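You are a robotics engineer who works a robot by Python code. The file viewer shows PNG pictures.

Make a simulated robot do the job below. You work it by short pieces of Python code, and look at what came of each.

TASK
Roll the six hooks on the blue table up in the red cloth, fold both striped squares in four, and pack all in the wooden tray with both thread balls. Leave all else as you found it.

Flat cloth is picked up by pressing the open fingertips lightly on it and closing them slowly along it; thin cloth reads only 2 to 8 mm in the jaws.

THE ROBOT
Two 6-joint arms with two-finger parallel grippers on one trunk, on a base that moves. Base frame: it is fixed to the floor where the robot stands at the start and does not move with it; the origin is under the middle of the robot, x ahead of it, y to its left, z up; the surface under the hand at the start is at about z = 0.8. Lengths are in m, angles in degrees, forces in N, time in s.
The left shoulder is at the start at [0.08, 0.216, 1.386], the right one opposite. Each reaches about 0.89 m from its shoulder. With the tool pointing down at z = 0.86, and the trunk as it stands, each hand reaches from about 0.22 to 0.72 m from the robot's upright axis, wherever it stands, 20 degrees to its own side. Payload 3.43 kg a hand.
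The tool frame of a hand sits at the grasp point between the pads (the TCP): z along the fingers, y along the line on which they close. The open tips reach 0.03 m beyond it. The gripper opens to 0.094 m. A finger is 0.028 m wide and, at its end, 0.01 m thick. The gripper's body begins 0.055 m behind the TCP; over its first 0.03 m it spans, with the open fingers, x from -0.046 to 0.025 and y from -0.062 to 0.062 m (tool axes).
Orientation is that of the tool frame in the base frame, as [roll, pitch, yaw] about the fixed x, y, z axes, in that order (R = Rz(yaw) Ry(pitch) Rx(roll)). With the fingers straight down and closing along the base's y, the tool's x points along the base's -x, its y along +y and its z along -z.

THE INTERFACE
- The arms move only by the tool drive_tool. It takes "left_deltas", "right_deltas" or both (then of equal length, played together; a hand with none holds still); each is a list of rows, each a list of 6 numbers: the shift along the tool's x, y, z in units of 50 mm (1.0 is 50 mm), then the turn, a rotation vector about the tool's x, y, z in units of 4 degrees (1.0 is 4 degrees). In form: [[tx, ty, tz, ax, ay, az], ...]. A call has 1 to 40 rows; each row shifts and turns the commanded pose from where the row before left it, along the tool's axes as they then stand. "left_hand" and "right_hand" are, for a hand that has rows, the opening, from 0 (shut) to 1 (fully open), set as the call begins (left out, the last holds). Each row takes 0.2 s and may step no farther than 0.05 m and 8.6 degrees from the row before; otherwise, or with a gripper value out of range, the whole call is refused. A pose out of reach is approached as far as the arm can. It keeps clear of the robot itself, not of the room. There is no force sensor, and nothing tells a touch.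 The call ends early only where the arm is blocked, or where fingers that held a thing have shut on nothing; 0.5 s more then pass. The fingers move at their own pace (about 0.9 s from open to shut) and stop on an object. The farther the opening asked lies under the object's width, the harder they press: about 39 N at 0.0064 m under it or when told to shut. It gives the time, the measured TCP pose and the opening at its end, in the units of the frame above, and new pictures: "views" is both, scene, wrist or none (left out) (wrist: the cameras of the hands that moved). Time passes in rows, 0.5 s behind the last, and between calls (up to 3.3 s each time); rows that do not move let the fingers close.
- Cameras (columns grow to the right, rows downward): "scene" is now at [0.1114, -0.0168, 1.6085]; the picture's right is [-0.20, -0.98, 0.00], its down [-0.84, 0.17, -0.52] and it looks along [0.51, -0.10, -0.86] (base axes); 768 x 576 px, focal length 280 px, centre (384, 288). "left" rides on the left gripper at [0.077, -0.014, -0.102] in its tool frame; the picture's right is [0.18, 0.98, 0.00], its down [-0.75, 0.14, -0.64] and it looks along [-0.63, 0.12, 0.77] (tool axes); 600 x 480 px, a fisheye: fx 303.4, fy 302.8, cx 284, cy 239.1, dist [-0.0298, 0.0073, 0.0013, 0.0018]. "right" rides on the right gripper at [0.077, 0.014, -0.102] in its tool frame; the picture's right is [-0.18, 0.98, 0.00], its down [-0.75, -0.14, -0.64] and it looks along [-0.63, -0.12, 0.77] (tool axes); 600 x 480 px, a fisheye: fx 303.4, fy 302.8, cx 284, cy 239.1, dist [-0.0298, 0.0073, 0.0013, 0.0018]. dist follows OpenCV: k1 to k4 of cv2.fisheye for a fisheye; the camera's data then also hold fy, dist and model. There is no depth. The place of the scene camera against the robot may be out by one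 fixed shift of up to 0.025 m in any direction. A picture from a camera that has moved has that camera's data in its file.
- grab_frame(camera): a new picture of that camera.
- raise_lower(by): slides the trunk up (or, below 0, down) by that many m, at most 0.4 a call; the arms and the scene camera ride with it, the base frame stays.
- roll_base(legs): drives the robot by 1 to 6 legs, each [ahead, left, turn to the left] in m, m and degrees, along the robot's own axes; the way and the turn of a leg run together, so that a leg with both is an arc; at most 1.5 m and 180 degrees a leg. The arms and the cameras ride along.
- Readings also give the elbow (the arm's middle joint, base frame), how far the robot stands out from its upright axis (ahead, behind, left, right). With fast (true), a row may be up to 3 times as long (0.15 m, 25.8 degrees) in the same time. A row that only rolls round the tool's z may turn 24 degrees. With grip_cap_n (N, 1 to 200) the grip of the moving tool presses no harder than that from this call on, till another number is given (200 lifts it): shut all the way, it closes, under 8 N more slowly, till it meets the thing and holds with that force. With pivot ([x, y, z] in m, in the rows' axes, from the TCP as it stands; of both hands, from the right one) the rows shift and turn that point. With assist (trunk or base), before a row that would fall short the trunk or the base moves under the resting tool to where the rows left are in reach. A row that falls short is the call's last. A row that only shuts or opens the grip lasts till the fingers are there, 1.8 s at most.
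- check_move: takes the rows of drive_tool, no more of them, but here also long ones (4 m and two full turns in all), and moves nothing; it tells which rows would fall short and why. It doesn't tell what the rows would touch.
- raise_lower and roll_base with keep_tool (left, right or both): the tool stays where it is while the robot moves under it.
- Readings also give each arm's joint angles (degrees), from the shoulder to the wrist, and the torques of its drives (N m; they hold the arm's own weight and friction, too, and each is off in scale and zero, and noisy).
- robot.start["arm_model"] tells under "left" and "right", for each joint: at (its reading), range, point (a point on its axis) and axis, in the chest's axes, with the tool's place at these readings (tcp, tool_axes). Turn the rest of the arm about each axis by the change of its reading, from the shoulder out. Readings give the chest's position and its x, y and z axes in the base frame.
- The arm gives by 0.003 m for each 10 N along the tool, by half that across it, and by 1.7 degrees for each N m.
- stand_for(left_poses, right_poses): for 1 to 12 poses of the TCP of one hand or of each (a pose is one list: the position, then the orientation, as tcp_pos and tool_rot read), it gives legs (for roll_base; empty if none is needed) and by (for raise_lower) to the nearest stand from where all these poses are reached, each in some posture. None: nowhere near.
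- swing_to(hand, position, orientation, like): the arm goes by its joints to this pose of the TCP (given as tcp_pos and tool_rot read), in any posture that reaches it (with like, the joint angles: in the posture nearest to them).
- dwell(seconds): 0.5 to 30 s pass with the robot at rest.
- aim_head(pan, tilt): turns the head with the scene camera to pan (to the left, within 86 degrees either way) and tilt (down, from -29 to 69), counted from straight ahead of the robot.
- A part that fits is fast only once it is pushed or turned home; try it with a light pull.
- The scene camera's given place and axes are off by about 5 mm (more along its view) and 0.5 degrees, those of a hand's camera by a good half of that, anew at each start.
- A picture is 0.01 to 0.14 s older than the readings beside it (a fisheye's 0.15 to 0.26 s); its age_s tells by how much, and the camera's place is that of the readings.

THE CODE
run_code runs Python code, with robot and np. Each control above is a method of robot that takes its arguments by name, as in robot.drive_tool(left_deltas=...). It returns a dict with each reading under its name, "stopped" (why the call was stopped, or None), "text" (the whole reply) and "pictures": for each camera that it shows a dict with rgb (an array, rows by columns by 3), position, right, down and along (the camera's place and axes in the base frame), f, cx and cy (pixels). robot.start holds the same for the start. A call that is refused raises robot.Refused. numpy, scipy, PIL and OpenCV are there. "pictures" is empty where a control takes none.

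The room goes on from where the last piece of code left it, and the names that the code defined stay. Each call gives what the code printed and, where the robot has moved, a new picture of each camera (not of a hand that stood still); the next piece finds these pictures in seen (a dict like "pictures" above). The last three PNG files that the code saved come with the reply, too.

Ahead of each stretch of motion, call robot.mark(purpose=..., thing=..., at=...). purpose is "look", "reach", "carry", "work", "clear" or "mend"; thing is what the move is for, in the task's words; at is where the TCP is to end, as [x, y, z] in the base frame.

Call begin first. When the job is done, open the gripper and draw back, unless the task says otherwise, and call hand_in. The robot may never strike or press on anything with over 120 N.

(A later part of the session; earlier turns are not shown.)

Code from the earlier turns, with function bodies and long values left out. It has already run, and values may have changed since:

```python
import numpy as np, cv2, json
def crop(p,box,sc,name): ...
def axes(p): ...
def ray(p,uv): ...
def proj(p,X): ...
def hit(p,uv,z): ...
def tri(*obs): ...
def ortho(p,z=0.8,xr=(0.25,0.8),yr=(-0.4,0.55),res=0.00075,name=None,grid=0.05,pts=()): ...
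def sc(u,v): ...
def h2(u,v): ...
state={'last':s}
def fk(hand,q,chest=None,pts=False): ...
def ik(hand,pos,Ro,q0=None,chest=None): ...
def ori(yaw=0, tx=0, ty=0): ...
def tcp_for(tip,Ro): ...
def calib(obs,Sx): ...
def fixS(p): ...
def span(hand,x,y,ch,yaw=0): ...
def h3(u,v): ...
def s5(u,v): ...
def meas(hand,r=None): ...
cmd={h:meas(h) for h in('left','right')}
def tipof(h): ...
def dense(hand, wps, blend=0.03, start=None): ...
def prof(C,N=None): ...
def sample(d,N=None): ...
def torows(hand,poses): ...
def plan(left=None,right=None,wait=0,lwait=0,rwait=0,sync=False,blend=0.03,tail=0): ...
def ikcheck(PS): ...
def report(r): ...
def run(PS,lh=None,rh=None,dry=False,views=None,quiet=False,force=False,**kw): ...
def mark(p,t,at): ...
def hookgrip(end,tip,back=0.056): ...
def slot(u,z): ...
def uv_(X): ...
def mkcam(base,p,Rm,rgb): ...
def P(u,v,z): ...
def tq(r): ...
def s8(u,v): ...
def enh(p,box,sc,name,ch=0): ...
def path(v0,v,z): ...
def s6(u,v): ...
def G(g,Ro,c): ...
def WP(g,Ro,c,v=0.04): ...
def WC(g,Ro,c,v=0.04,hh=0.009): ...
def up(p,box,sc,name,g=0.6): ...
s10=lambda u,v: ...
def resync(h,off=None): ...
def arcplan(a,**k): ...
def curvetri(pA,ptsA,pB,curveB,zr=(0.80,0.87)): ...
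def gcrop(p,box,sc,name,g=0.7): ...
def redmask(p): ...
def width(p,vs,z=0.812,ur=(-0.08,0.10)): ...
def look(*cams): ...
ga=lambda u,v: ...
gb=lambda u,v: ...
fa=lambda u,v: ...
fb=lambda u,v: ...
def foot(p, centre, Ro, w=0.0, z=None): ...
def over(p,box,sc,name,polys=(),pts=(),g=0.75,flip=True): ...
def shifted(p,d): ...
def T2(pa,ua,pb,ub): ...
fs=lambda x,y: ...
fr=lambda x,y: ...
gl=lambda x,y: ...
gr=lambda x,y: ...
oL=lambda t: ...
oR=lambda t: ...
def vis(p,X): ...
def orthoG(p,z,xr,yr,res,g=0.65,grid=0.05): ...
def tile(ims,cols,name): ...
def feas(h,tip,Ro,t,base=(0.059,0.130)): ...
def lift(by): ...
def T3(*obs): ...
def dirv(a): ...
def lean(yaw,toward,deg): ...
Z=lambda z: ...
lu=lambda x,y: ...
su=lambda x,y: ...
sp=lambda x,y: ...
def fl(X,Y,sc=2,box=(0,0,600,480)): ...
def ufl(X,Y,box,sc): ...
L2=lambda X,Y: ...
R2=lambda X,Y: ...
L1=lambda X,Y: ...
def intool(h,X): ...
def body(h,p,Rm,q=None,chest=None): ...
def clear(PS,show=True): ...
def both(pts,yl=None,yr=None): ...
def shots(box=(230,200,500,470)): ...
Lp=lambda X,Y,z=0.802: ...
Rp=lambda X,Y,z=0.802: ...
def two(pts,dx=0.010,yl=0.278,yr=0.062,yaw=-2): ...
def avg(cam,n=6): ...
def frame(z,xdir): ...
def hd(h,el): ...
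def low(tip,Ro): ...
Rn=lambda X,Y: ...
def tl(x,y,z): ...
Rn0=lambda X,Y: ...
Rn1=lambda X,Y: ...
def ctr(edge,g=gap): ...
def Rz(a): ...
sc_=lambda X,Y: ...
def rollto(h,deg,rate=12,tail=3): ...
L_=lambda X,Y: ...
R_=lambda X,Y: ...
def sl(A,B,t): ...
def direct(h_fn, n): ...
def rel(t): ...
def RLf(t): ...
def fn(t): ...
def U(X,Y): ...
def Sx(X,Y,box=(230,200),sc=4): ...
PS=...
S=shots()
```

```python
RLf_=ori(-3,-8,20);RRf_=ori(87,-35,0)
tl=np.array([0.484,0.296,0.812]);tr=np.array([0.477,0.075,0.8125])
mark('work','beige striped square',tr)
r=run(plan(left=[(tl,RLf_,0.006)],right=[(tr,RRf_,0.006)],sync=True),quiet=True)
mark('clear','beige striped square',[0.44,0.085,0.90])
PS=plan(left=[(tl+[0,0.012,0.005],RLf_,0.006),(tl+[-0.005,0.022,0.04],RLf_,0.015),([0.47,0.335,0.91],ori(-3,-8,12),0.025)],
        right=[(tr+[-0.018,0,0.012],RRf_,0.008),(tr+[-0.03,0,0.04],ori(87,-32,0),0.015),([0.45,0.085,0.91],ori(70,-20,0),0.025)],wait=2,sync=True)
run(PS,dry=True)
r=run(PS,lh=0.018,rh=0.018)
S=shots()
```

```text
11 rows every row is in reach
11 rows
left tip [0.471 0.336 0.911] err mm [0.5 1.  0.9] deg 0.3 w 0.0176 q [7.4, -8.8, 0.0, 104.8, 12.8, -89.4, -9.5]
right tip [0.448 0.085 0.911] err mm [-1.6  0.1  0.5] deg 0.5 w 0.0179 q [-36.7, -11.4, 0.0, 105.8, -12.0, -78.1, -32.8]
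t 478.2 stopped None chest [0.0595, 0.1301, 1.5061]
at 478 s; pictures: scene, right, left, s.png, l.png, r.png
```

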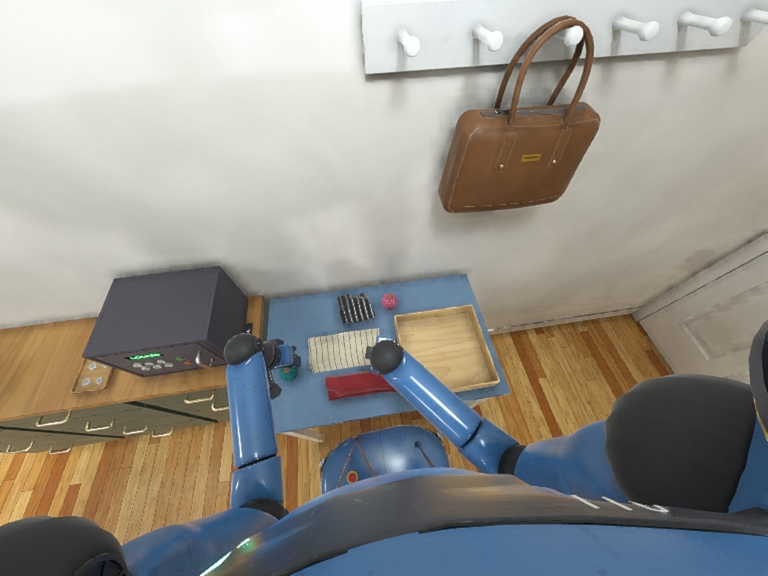

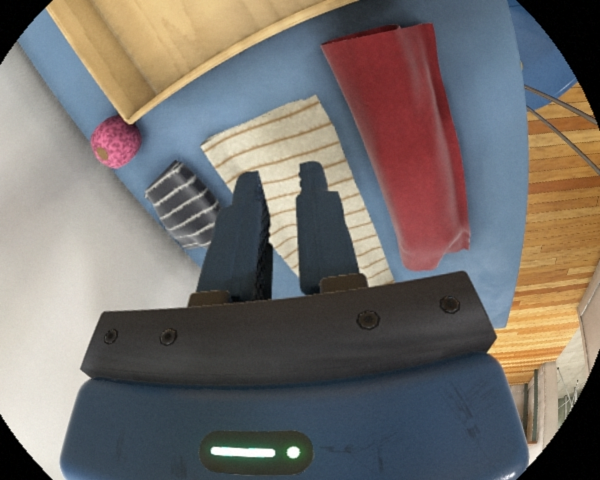

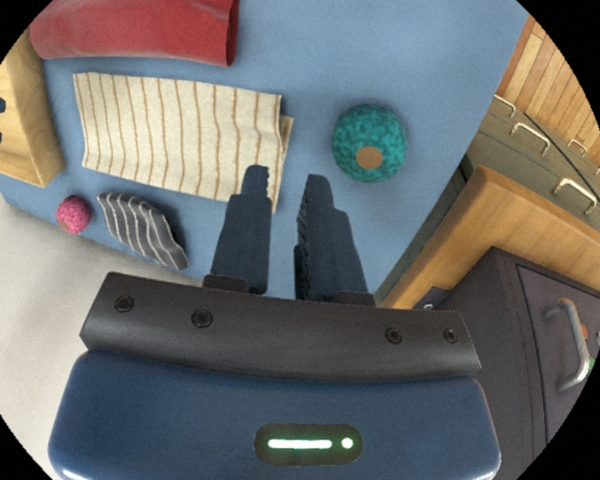

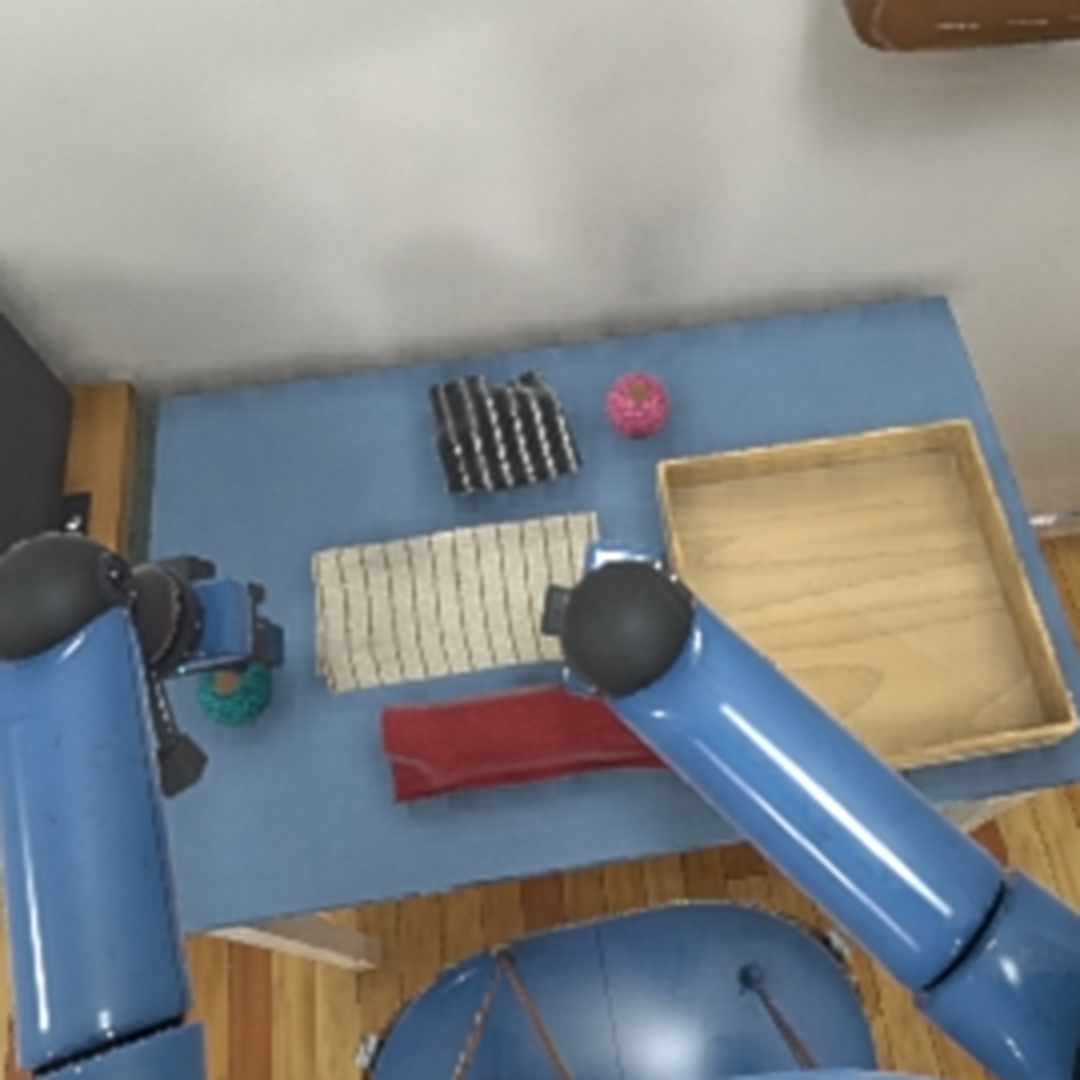

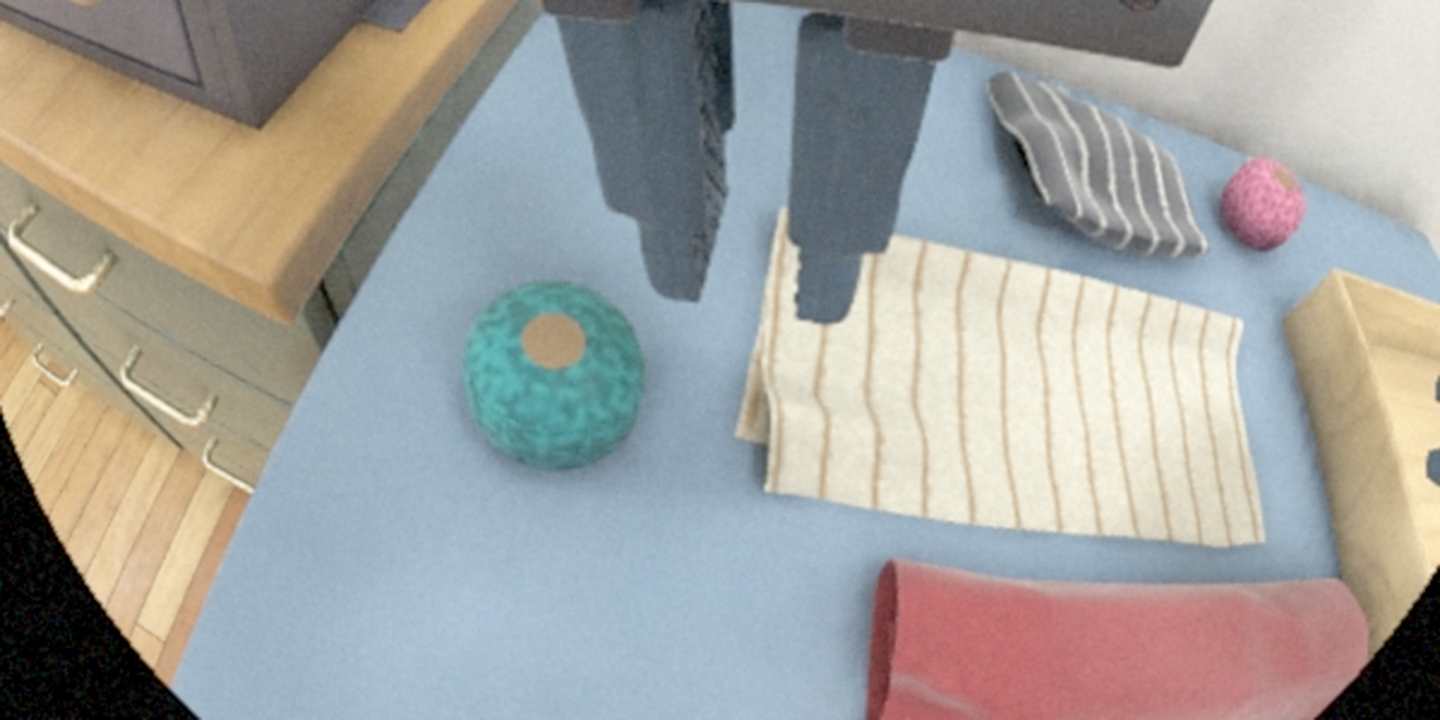

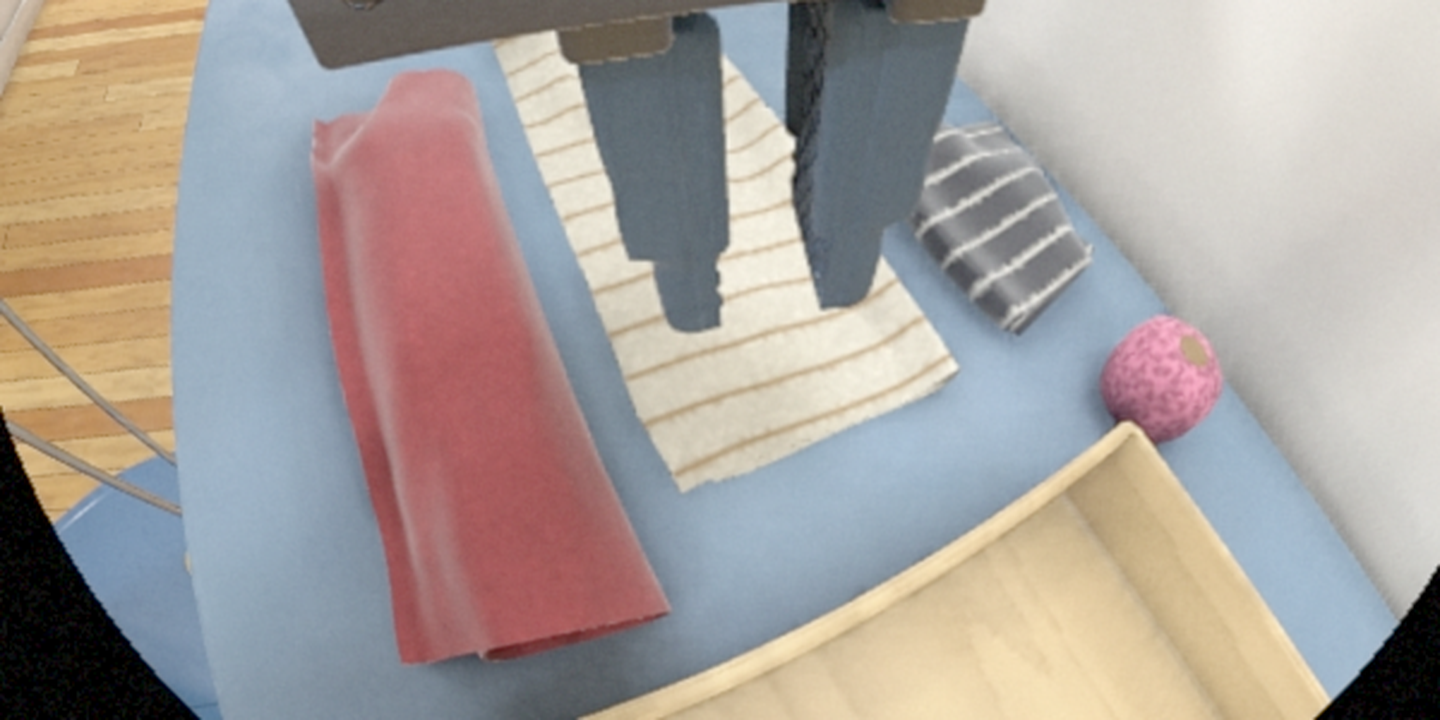

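```python
print('D',Lp(765,490,0.805),'E',Lp(737,436),'F',Rp(683,492,0.804),Lp(1264,542,0.804))
print('edge',[Lp(*q,0.804) for q in [(920,517),(1060,532),(1200,545)]])
print('crease R',T3((S['left'],U(1243,320)),(S['right'],U(959,370))),'L',Lp(783,210,0.81),'mid',[Lp(*q,0.812) for q in [(925,240),(1050,268),(1150,293)]])
print('tray corner',T3((S['left'],U(1335,271)),(S['right'],U(1128,422))))
a=ortho(S['left'],0.805,(0.33,0.76),(0.0,0.42),0.0005,'o.png',0.02) if False else None
```

```text
D [0.461 0.308 0.805] E [0.48  0.32  0.802] F [0.451 0.074 0.804] [0.451 0.078 0.804]
edge [array([0.46 , 0.253, 0.804]), array([0.458, 0.195, 0.804]), array([0.452, 0.121, 0.804])]
crease R (array([0.57 , 0.068, 0.817]), array([0.1, 0.1])) L [0.581 0.316 0.81 ] mid [array([0.582, 0.253, 0.812]), array([0.582, 0.189, 0.812]), array([0.58 , 0.129, 0.812])]
tray corner (array([0.59 , 0.007, 0.849]), array([0.4, 0.4]))
(p, z=0.8, xr=(0.25, 0.8), yr=(-0.4, 0.55), res=0.00075, name=None, grid=0.05, pts=())
at 478 s; pictures: none, as the robot has not moved
```

```python
RP=ori(-2.5,0,0)
PS=plan(right=[([0.568,0.192,0.918],RP,0.022)])
print(clear(PS,False)); run(PS,dry=True)
mark('reach','beige striped square, middle of the strip',[0.568,0.192,0.80])
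r=run(PS,rh=0.08)
S=shots()
```

```text
(10, np.float64(0.051), 'body', 'cam', np.float64(0.174))
11 rows every row is in reach
11 rows
left tip [0.471 0.336 0.911] err mm [1.  1.  0.6] deg 0.2 w 0.0176 q [7.4, -8.7, 0.0, 104.7, 12.8, -89.4, -9.5]
right tip [0.566 0.193 0.918] err mm [-1.7  0.8  0.5] deg 0.4 w 0.0795 q [-33.1, 26.1, 0.0, 62.8, 0.0, -88.9, 35.2]
t 480.7 stopped None chest [0.0598, 0.1304, 1.5062]
at 481 s; pictures: scene, right, s.png, l.png, r.png
```

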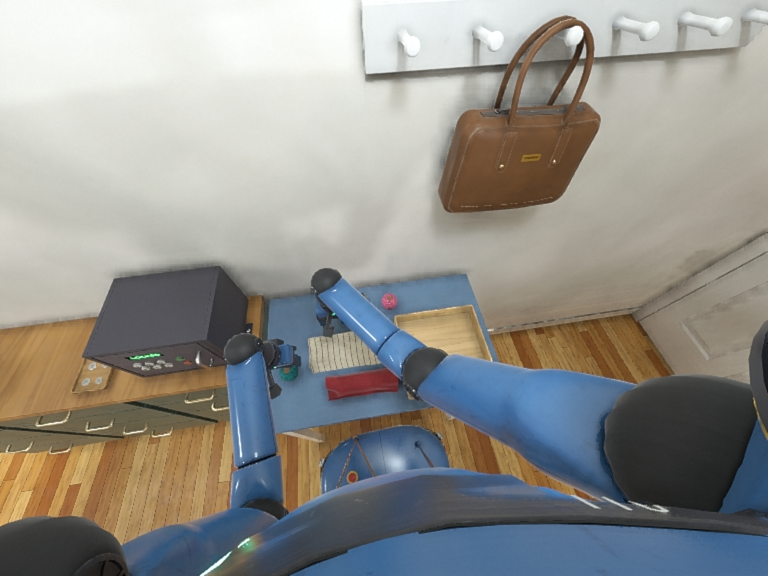

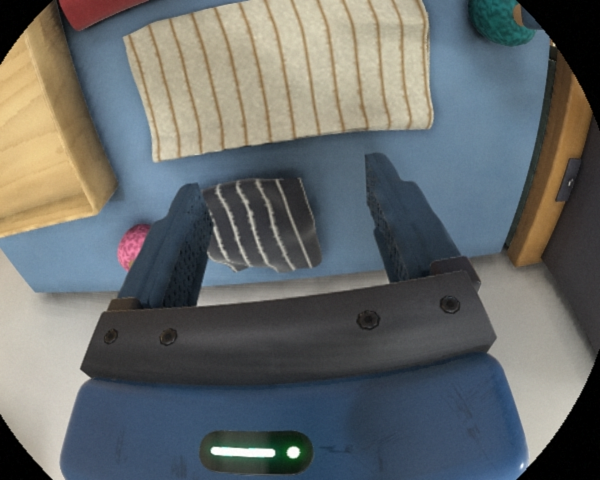

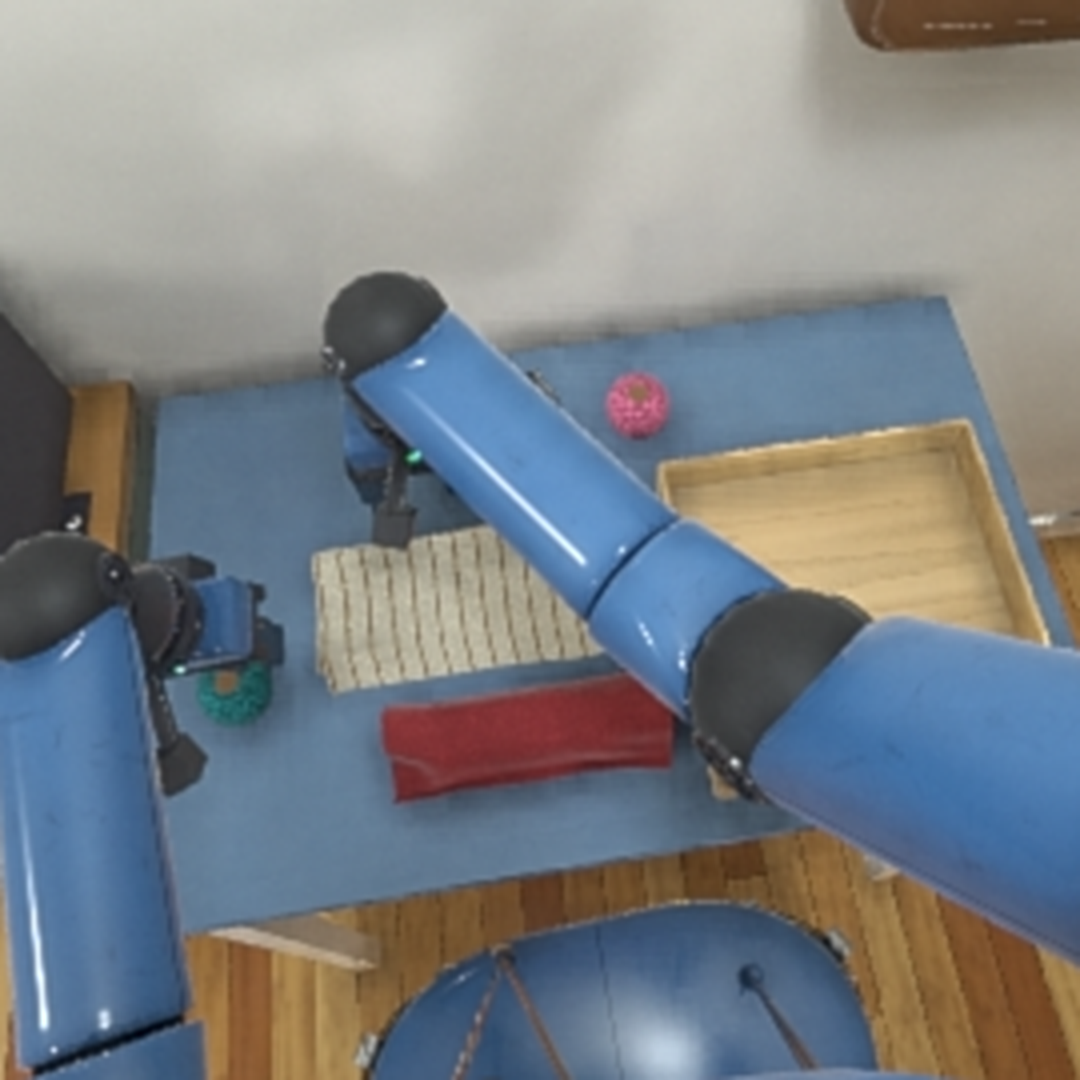

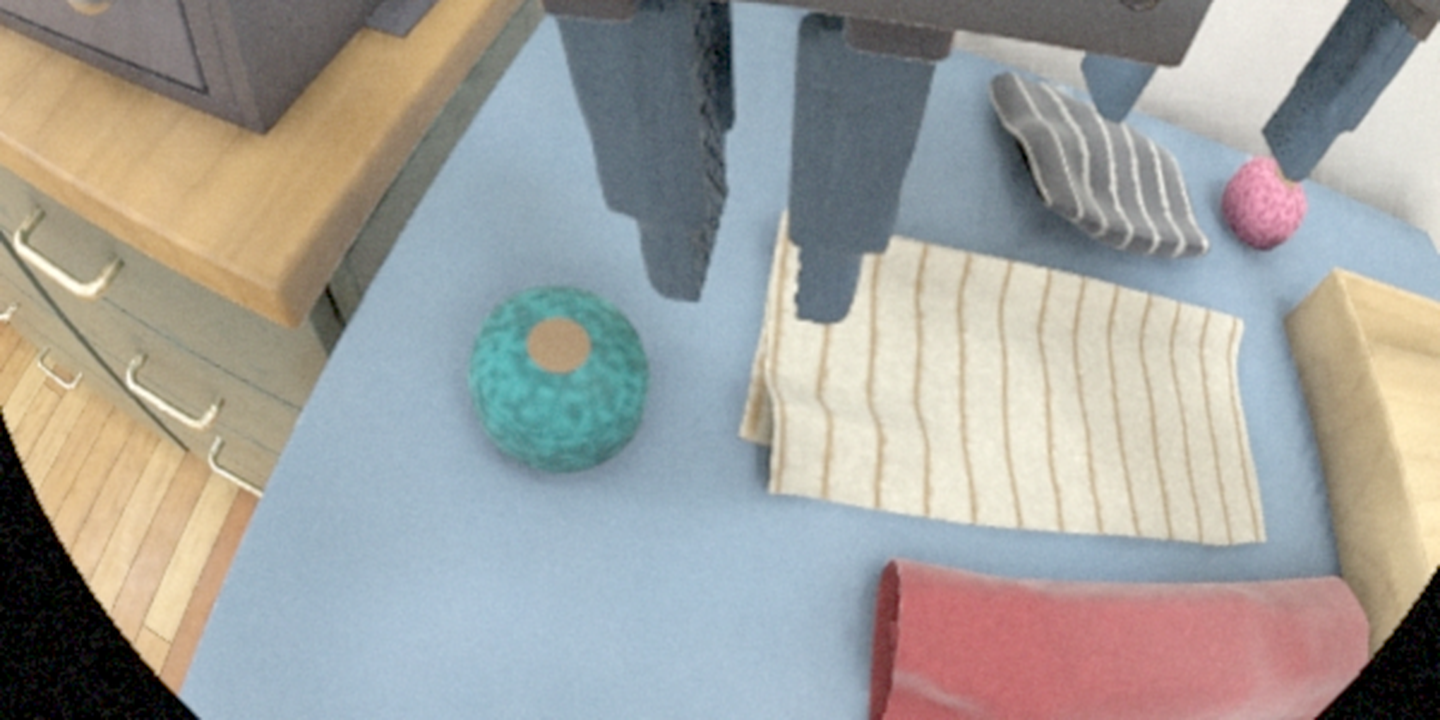

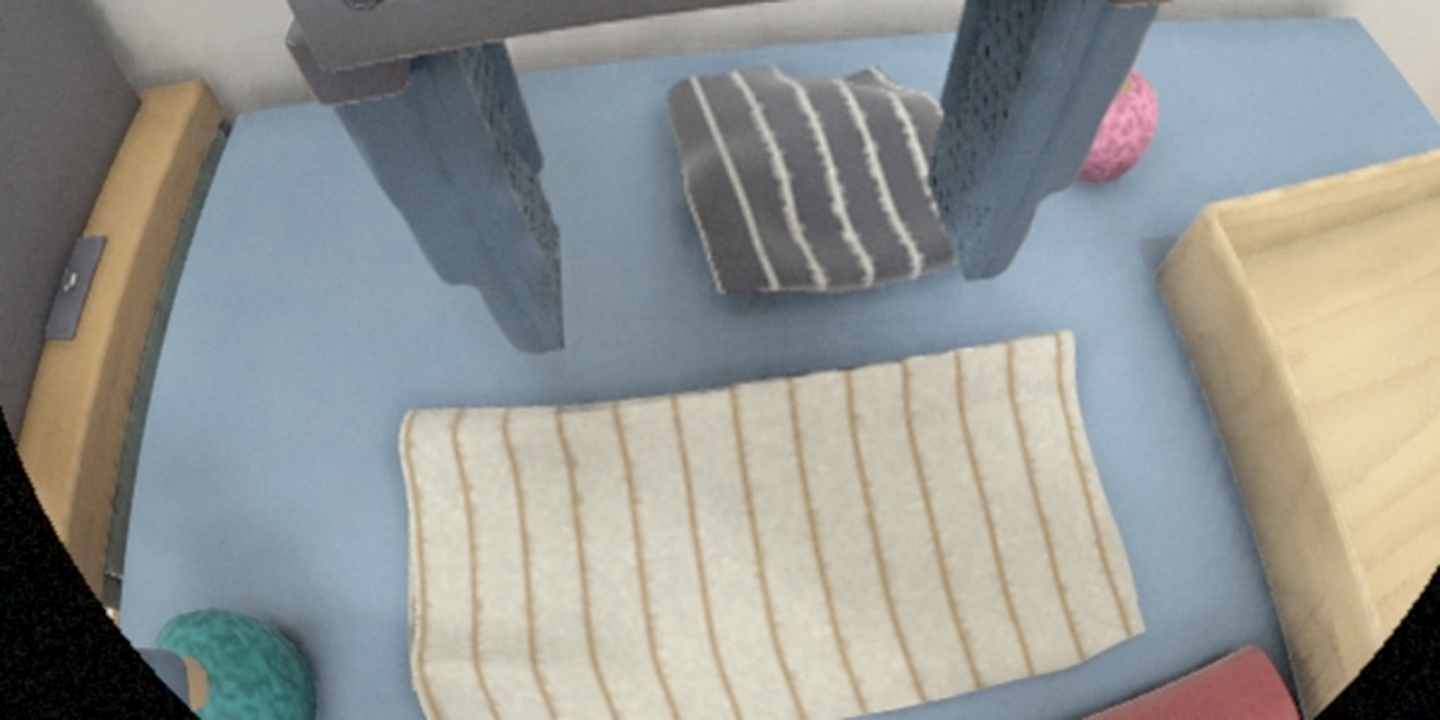

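```python
print('mid',T3((S['left'],U(1050,270)),(S['right'],U(735,387))))
print('left',T3((S['left'],U(783,214)),(S['right'],U(405,412))),'right',T3((S['left'],U(1243,320)),(S['right'],U(1072,332))))
print('stripe',[Rp(*q,0.808) for q in [(737,420),(750,520),(772,620),(800,715)]])
print('ends',[Rp(*q,0.806) for q in [(403,450),(410,600),(1082,400),(1143,630)]])
print('dark',T3((S['left'],U(1052,203)),(S['right'],U(722,292))),T3((S['left'],U(997,78)),(S['right'],U(672,88))))
```

```text
mid (array([0.575, 0.197, 0.821]), array([2., 2.]))
left (array([0.585, 0.318, 0.809]), array([4.7, 4.7])) right (array([0.564, 0.076, 0.824]), array([0.5, 0.5]))
stripe [array([0.569, 0.199, 0.808]), array([0.532, 0.203, 0.808]), array([0.497, 0.204, 0.808]), array([0.462, 0.203, 0.808])]
ends [array([0.575, 0.324, 0.806]), array([0.518, 0.325, 0.806]), array([0.541, 0.074, 0.806]), array([0.449, 0.084, 0.806])]
dark (array([0.607, 0.195, 0.83 ]), array([1.4, 1.4])) (array([0.729, 0.196, 0.809]), array([0.8, 0.8]))
at 481 s; pictures: none, as the robot has not moved
```

```python
r=robot.raise_lower(by=-0.10,keep_tool='left'); state['last']=r
cmd['right']=(cmd['right'][0]+[0,0,-0.10],cmd['right'][1]); report(r)
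S=shots()
```

```text
left tip [0.471 0.336 0.911] err mm [1. 1. 1.] deg 0.2 w 0.0176 q [7.4, -6.3, 0.0, 120.6, 13.5, -107.2, -5.4]
right tip [0.566 0.192 0.819] err mm [-1.7  0.4  0.9] deg 0.4 w 0.0795 q [-33.0, 26.0, 0.0, 62.9, 0.1, -88.9, 35.2]
t 482.8 stopped None chest [0.0595, 0.1301, 1.4065]
at 483 s; pictures: scene, right, s.png, l.png, r.png
```

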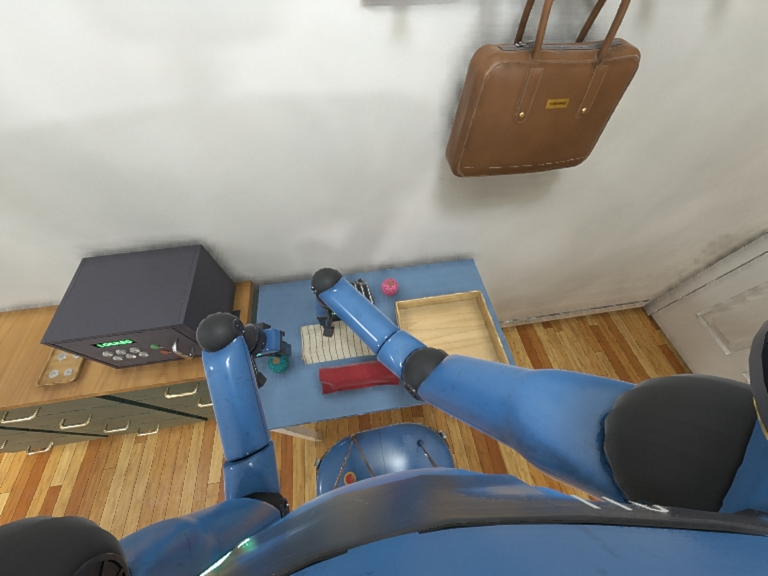

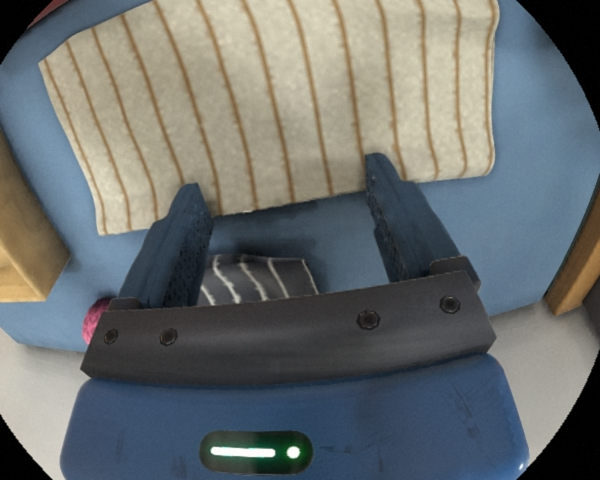

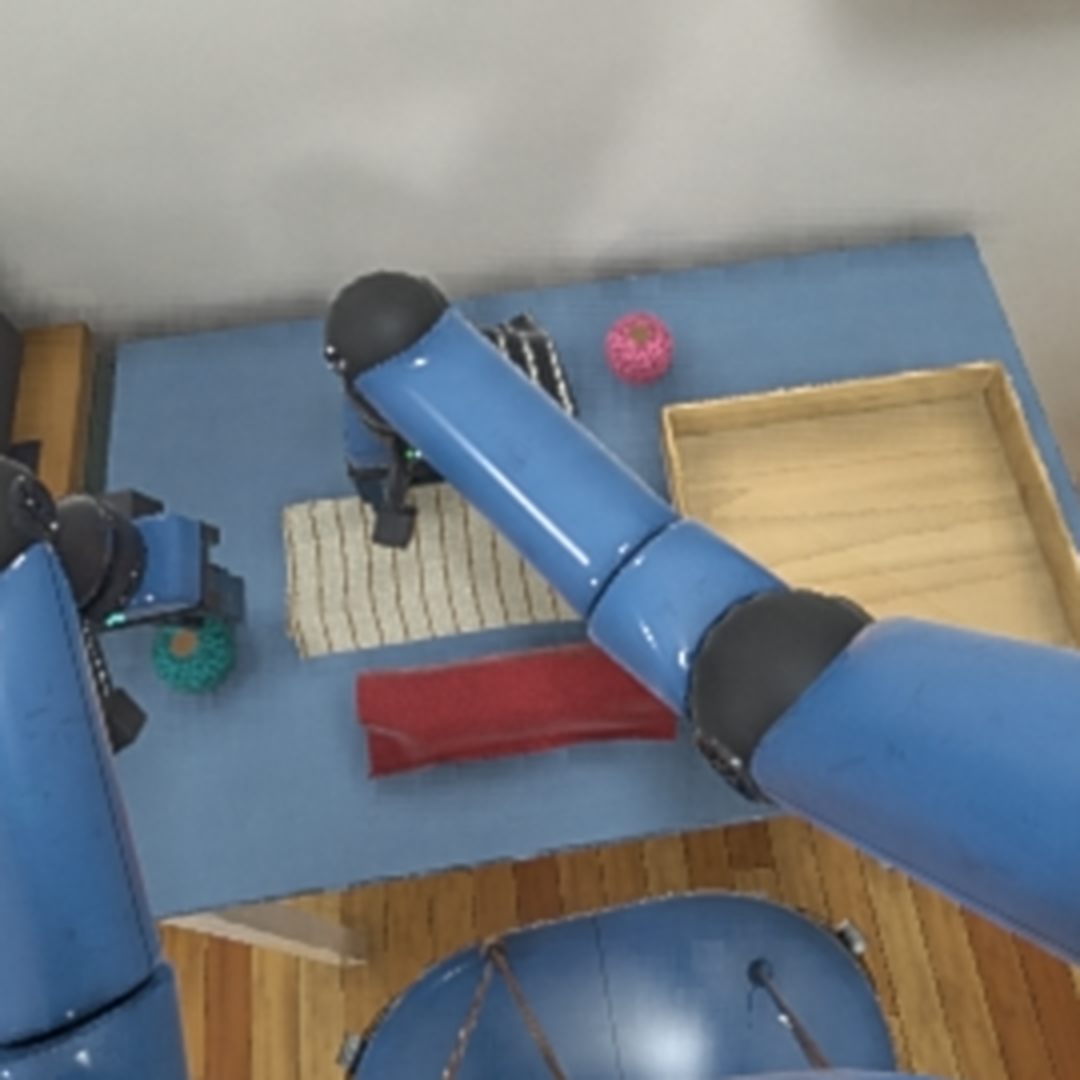

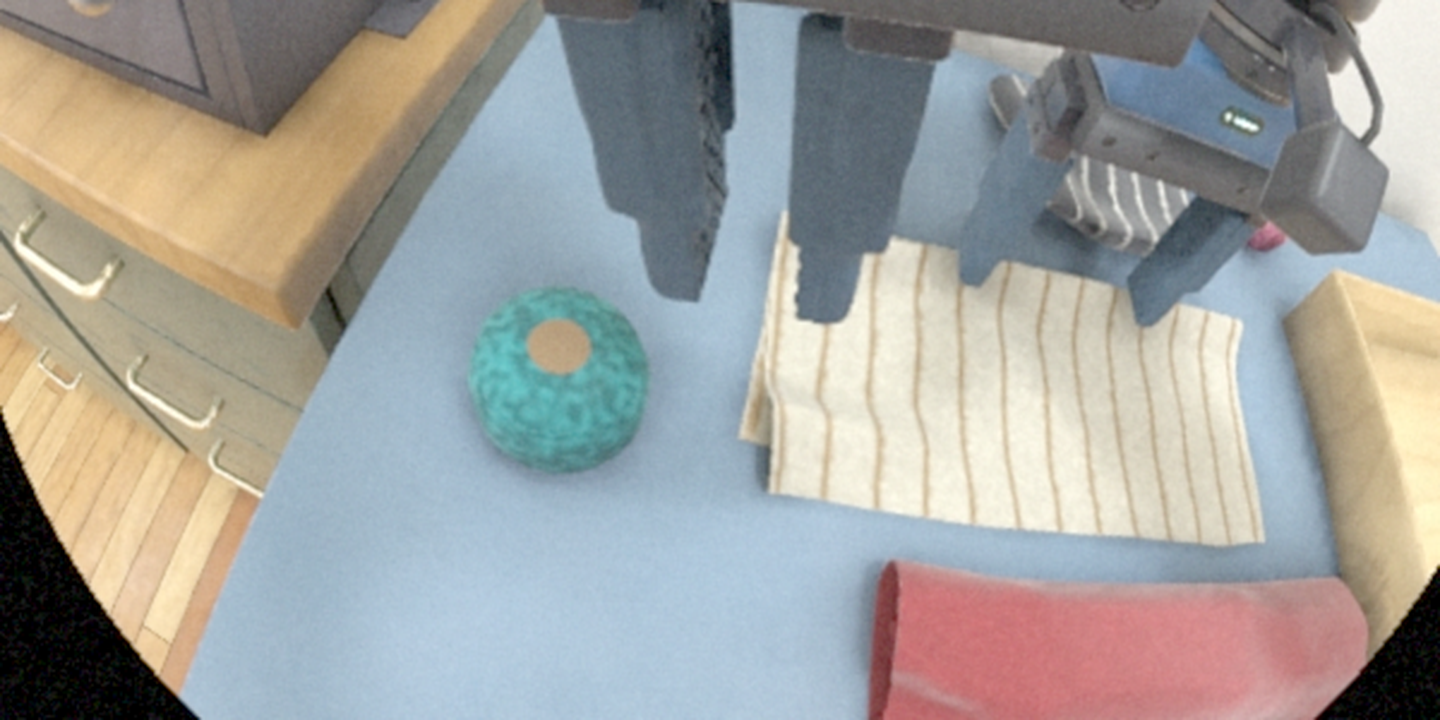

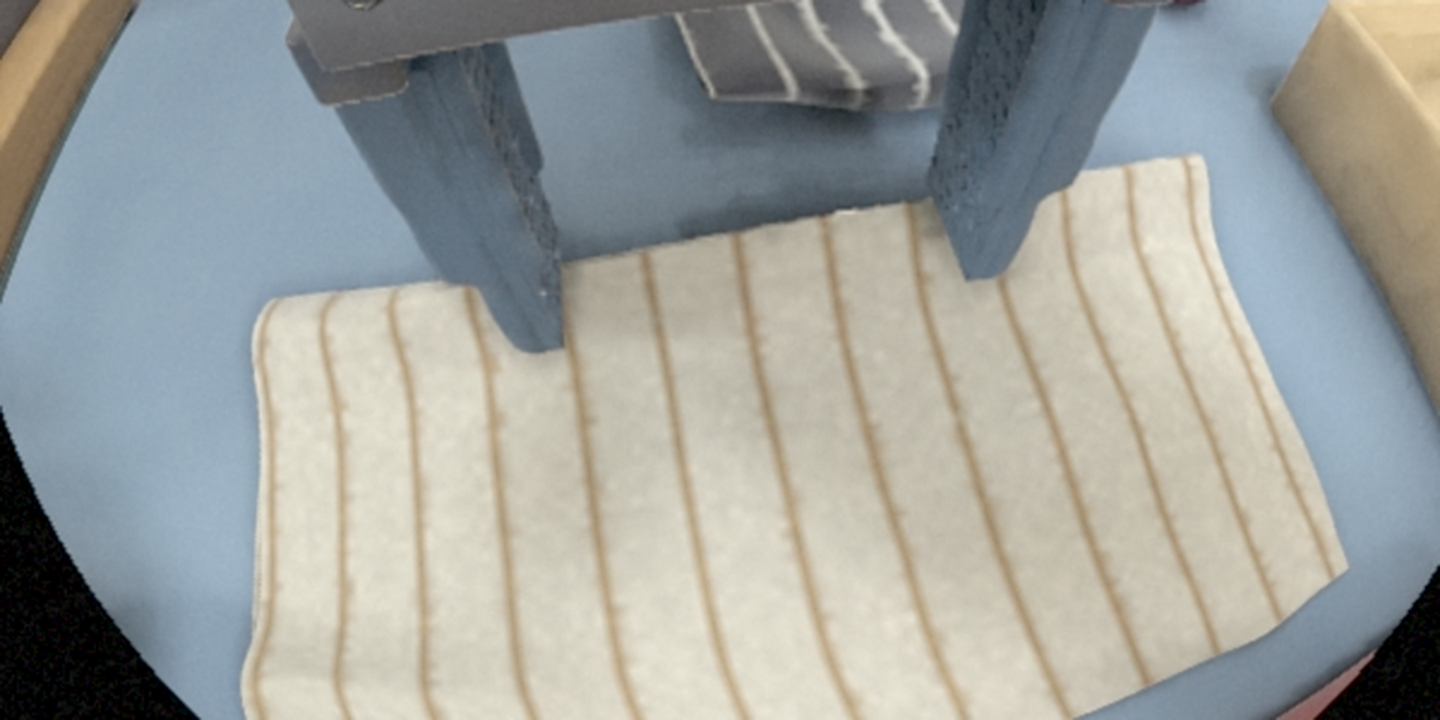

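```python
print(Rp(738,233,0.815),Rp(750,315,0.814))
tp=np.array([0.567,0.195,0.8001])
mark('reach','beige striped square, middle of the strip',tp)
r=run(plan(right=[(tp+[0,0,0.010],RP,0.006),(tp,RP,0.004)]))
r=run(plan(right=[],wait=1),rh=0,grip_cap_n=15)
S=shots()
```

```text
[0.577 0.194 0.815] [0.557 0.196 0.814]
5 rows
left tip [0.471 0.336 0.911] err mm [0.9 1.1 0.5] deg 0.2 w 0.0176 q [7.4, -6.4, 0.0, 120.5, 13.5, -107.1, -5.4]
right tip [0.566 0.196 0.802] err mm [-1.4  0.6  1.9] deg 0.4 w 0.0795 q [-33.4, 26.9, 0.0, 58.3, 0.1, -85.2, 35.5]
t 483.9 stopped None chest [0.0594, 0.1301, 1.4066]
1 rows
left tip [0.471 0.336 0.911] err mm [0.7 1.  0.5] deg 0.2 w 0.0176 q [7.4, -6.4, 0.0, 120.5, 13.5, -107.1, -5.4]
right tip [0.565 0.196 0.802] err mm [-1.8  0.5  1.8] deg 0.5 w 0.0025 q [-33.4, 27.0, 0.0, 58.2, 0.1, -85.3, 35.4]
t 488.4 stopped None chest [0.059, 0.1301, 1.4066]
at 488 s; pictures: scene, right, s.png, l.png, r.png
```

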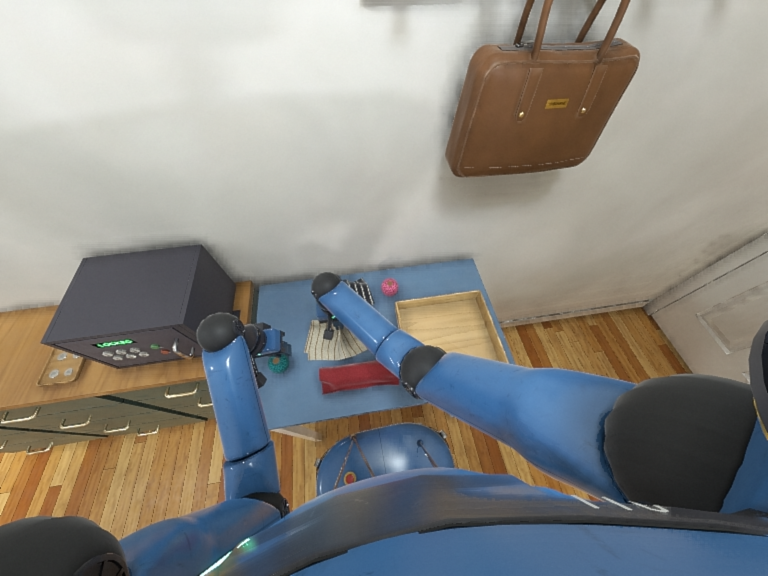

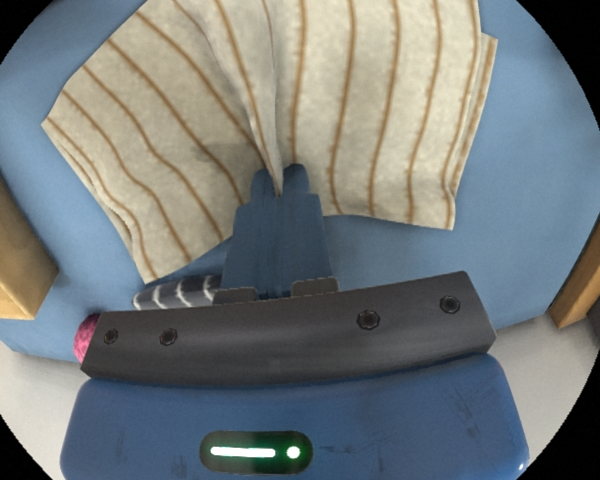

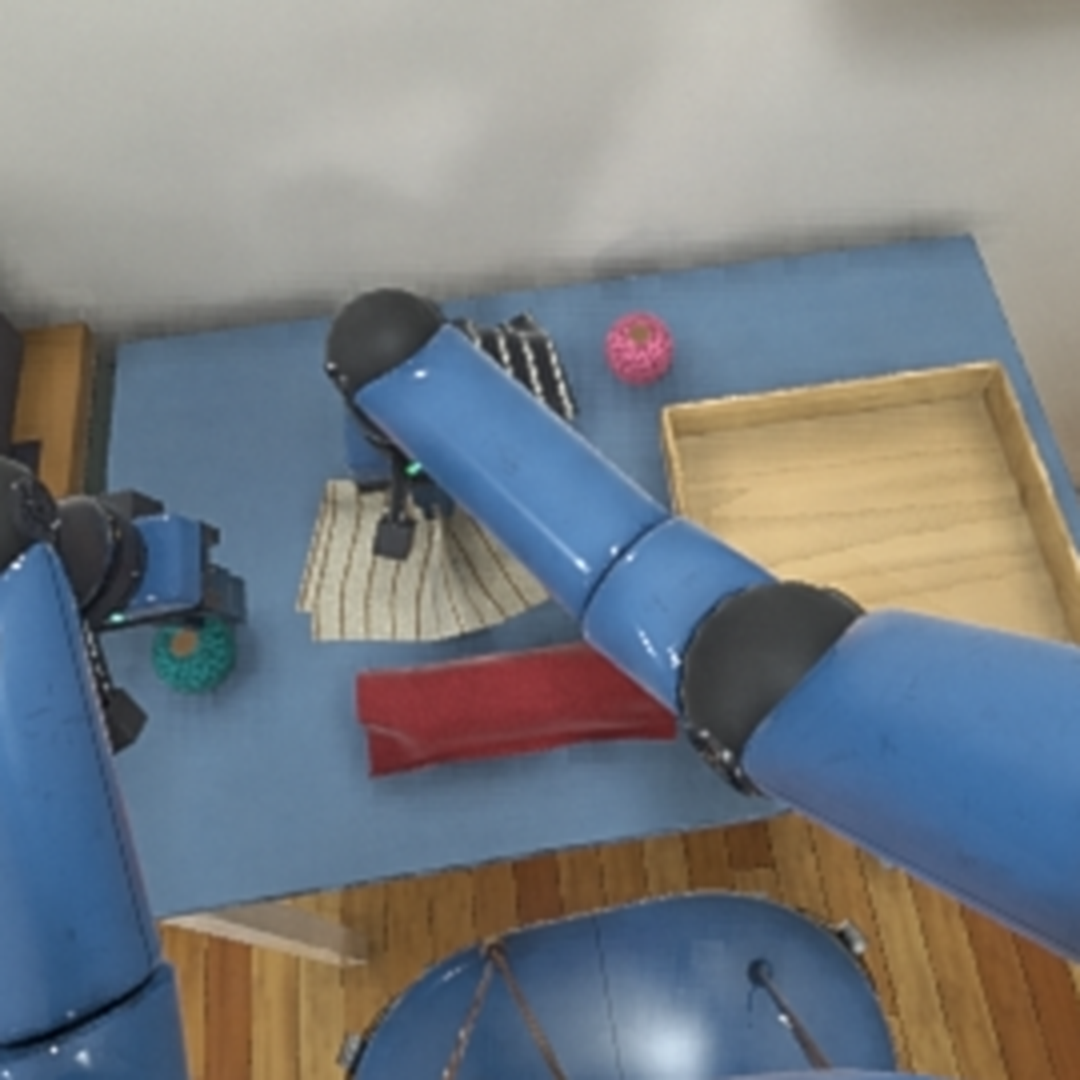

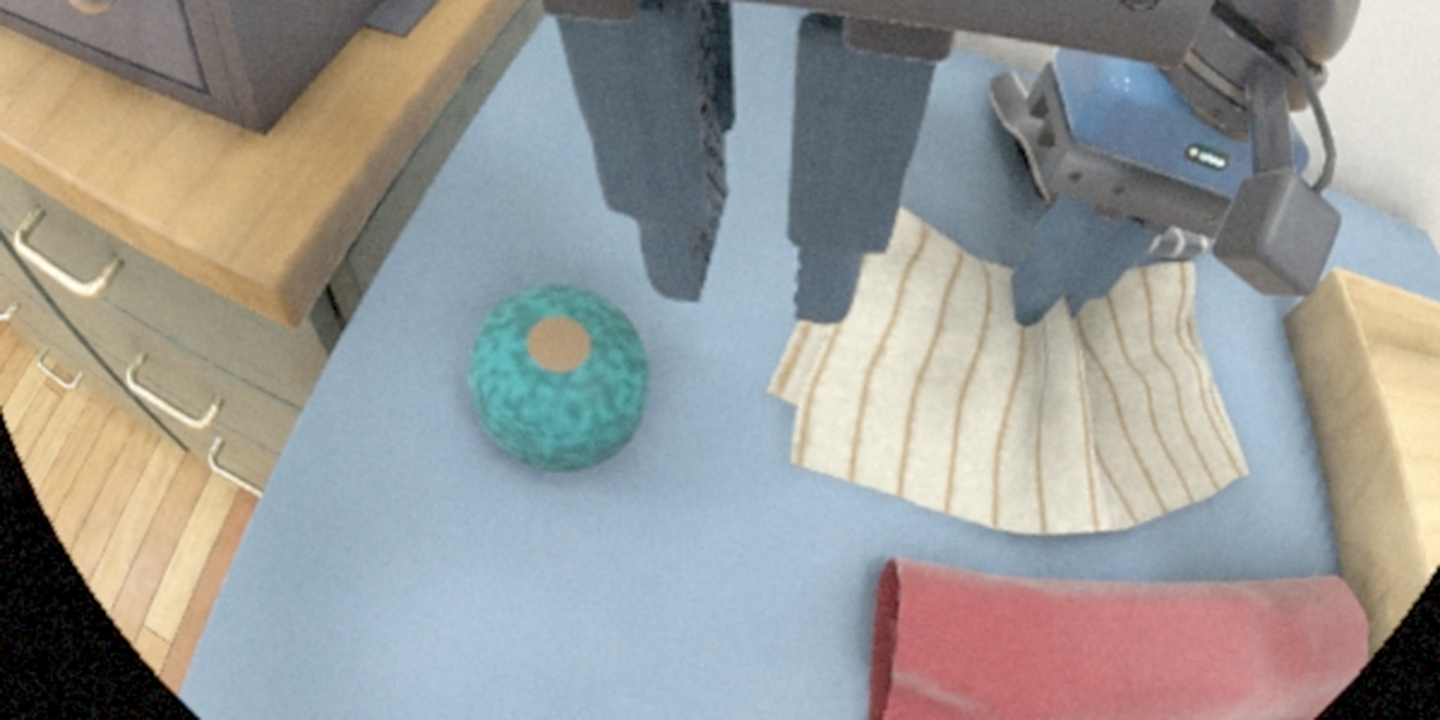

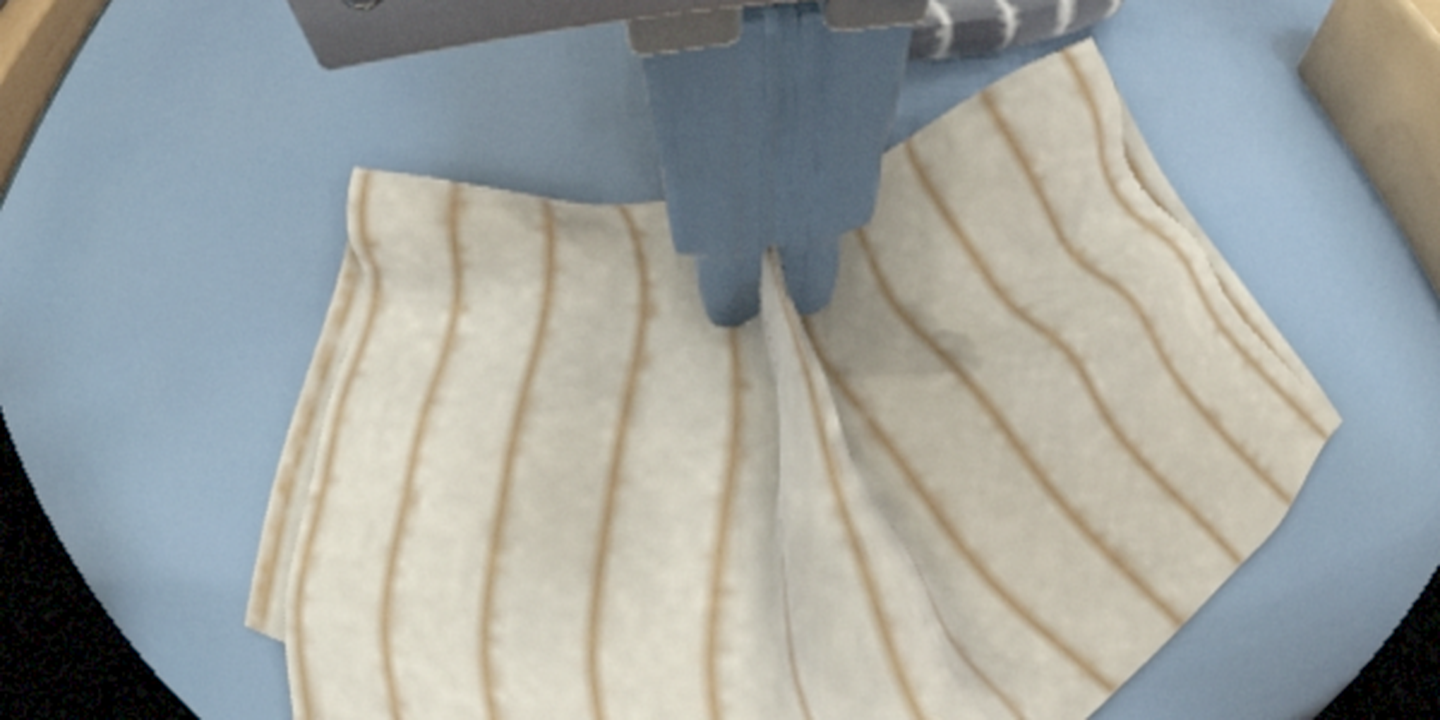

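```python
mark('work','beige striped square, second fold',[0.56,0.19,0.945])
PS=plan(right=[([0.566,0.195,0.84],RP,0.012),([0.56,0.19,0.945],RP,0.018)])
print(clear(PS,False))
r=run(PS)
S=shots()
```

```text
(6, np.float64(0.045), 'body', 'cam', np.float64(0.172))
11 rows
left tip [0.471 0.336 0.91 ] err mm [1.  1.1 0.4] deg 0.2 w 0.0176 q [7.4, -6.4, 0.0, 120.5, 13.5, -107.1, -5.4]
right tip [0.558 0.19  0.946] err mm [-2.   0.3  0.6] deg 0.5 w 0.0025 q [-33.3, 26.1, 0.0, 85.7, 0.1, -111.8, 35.4]
t 491.0 stopped None chest [0.0595, 0.1302, 1.4065]
at 491 s; pictures: scene, right, s.png, l.png, r.png
```

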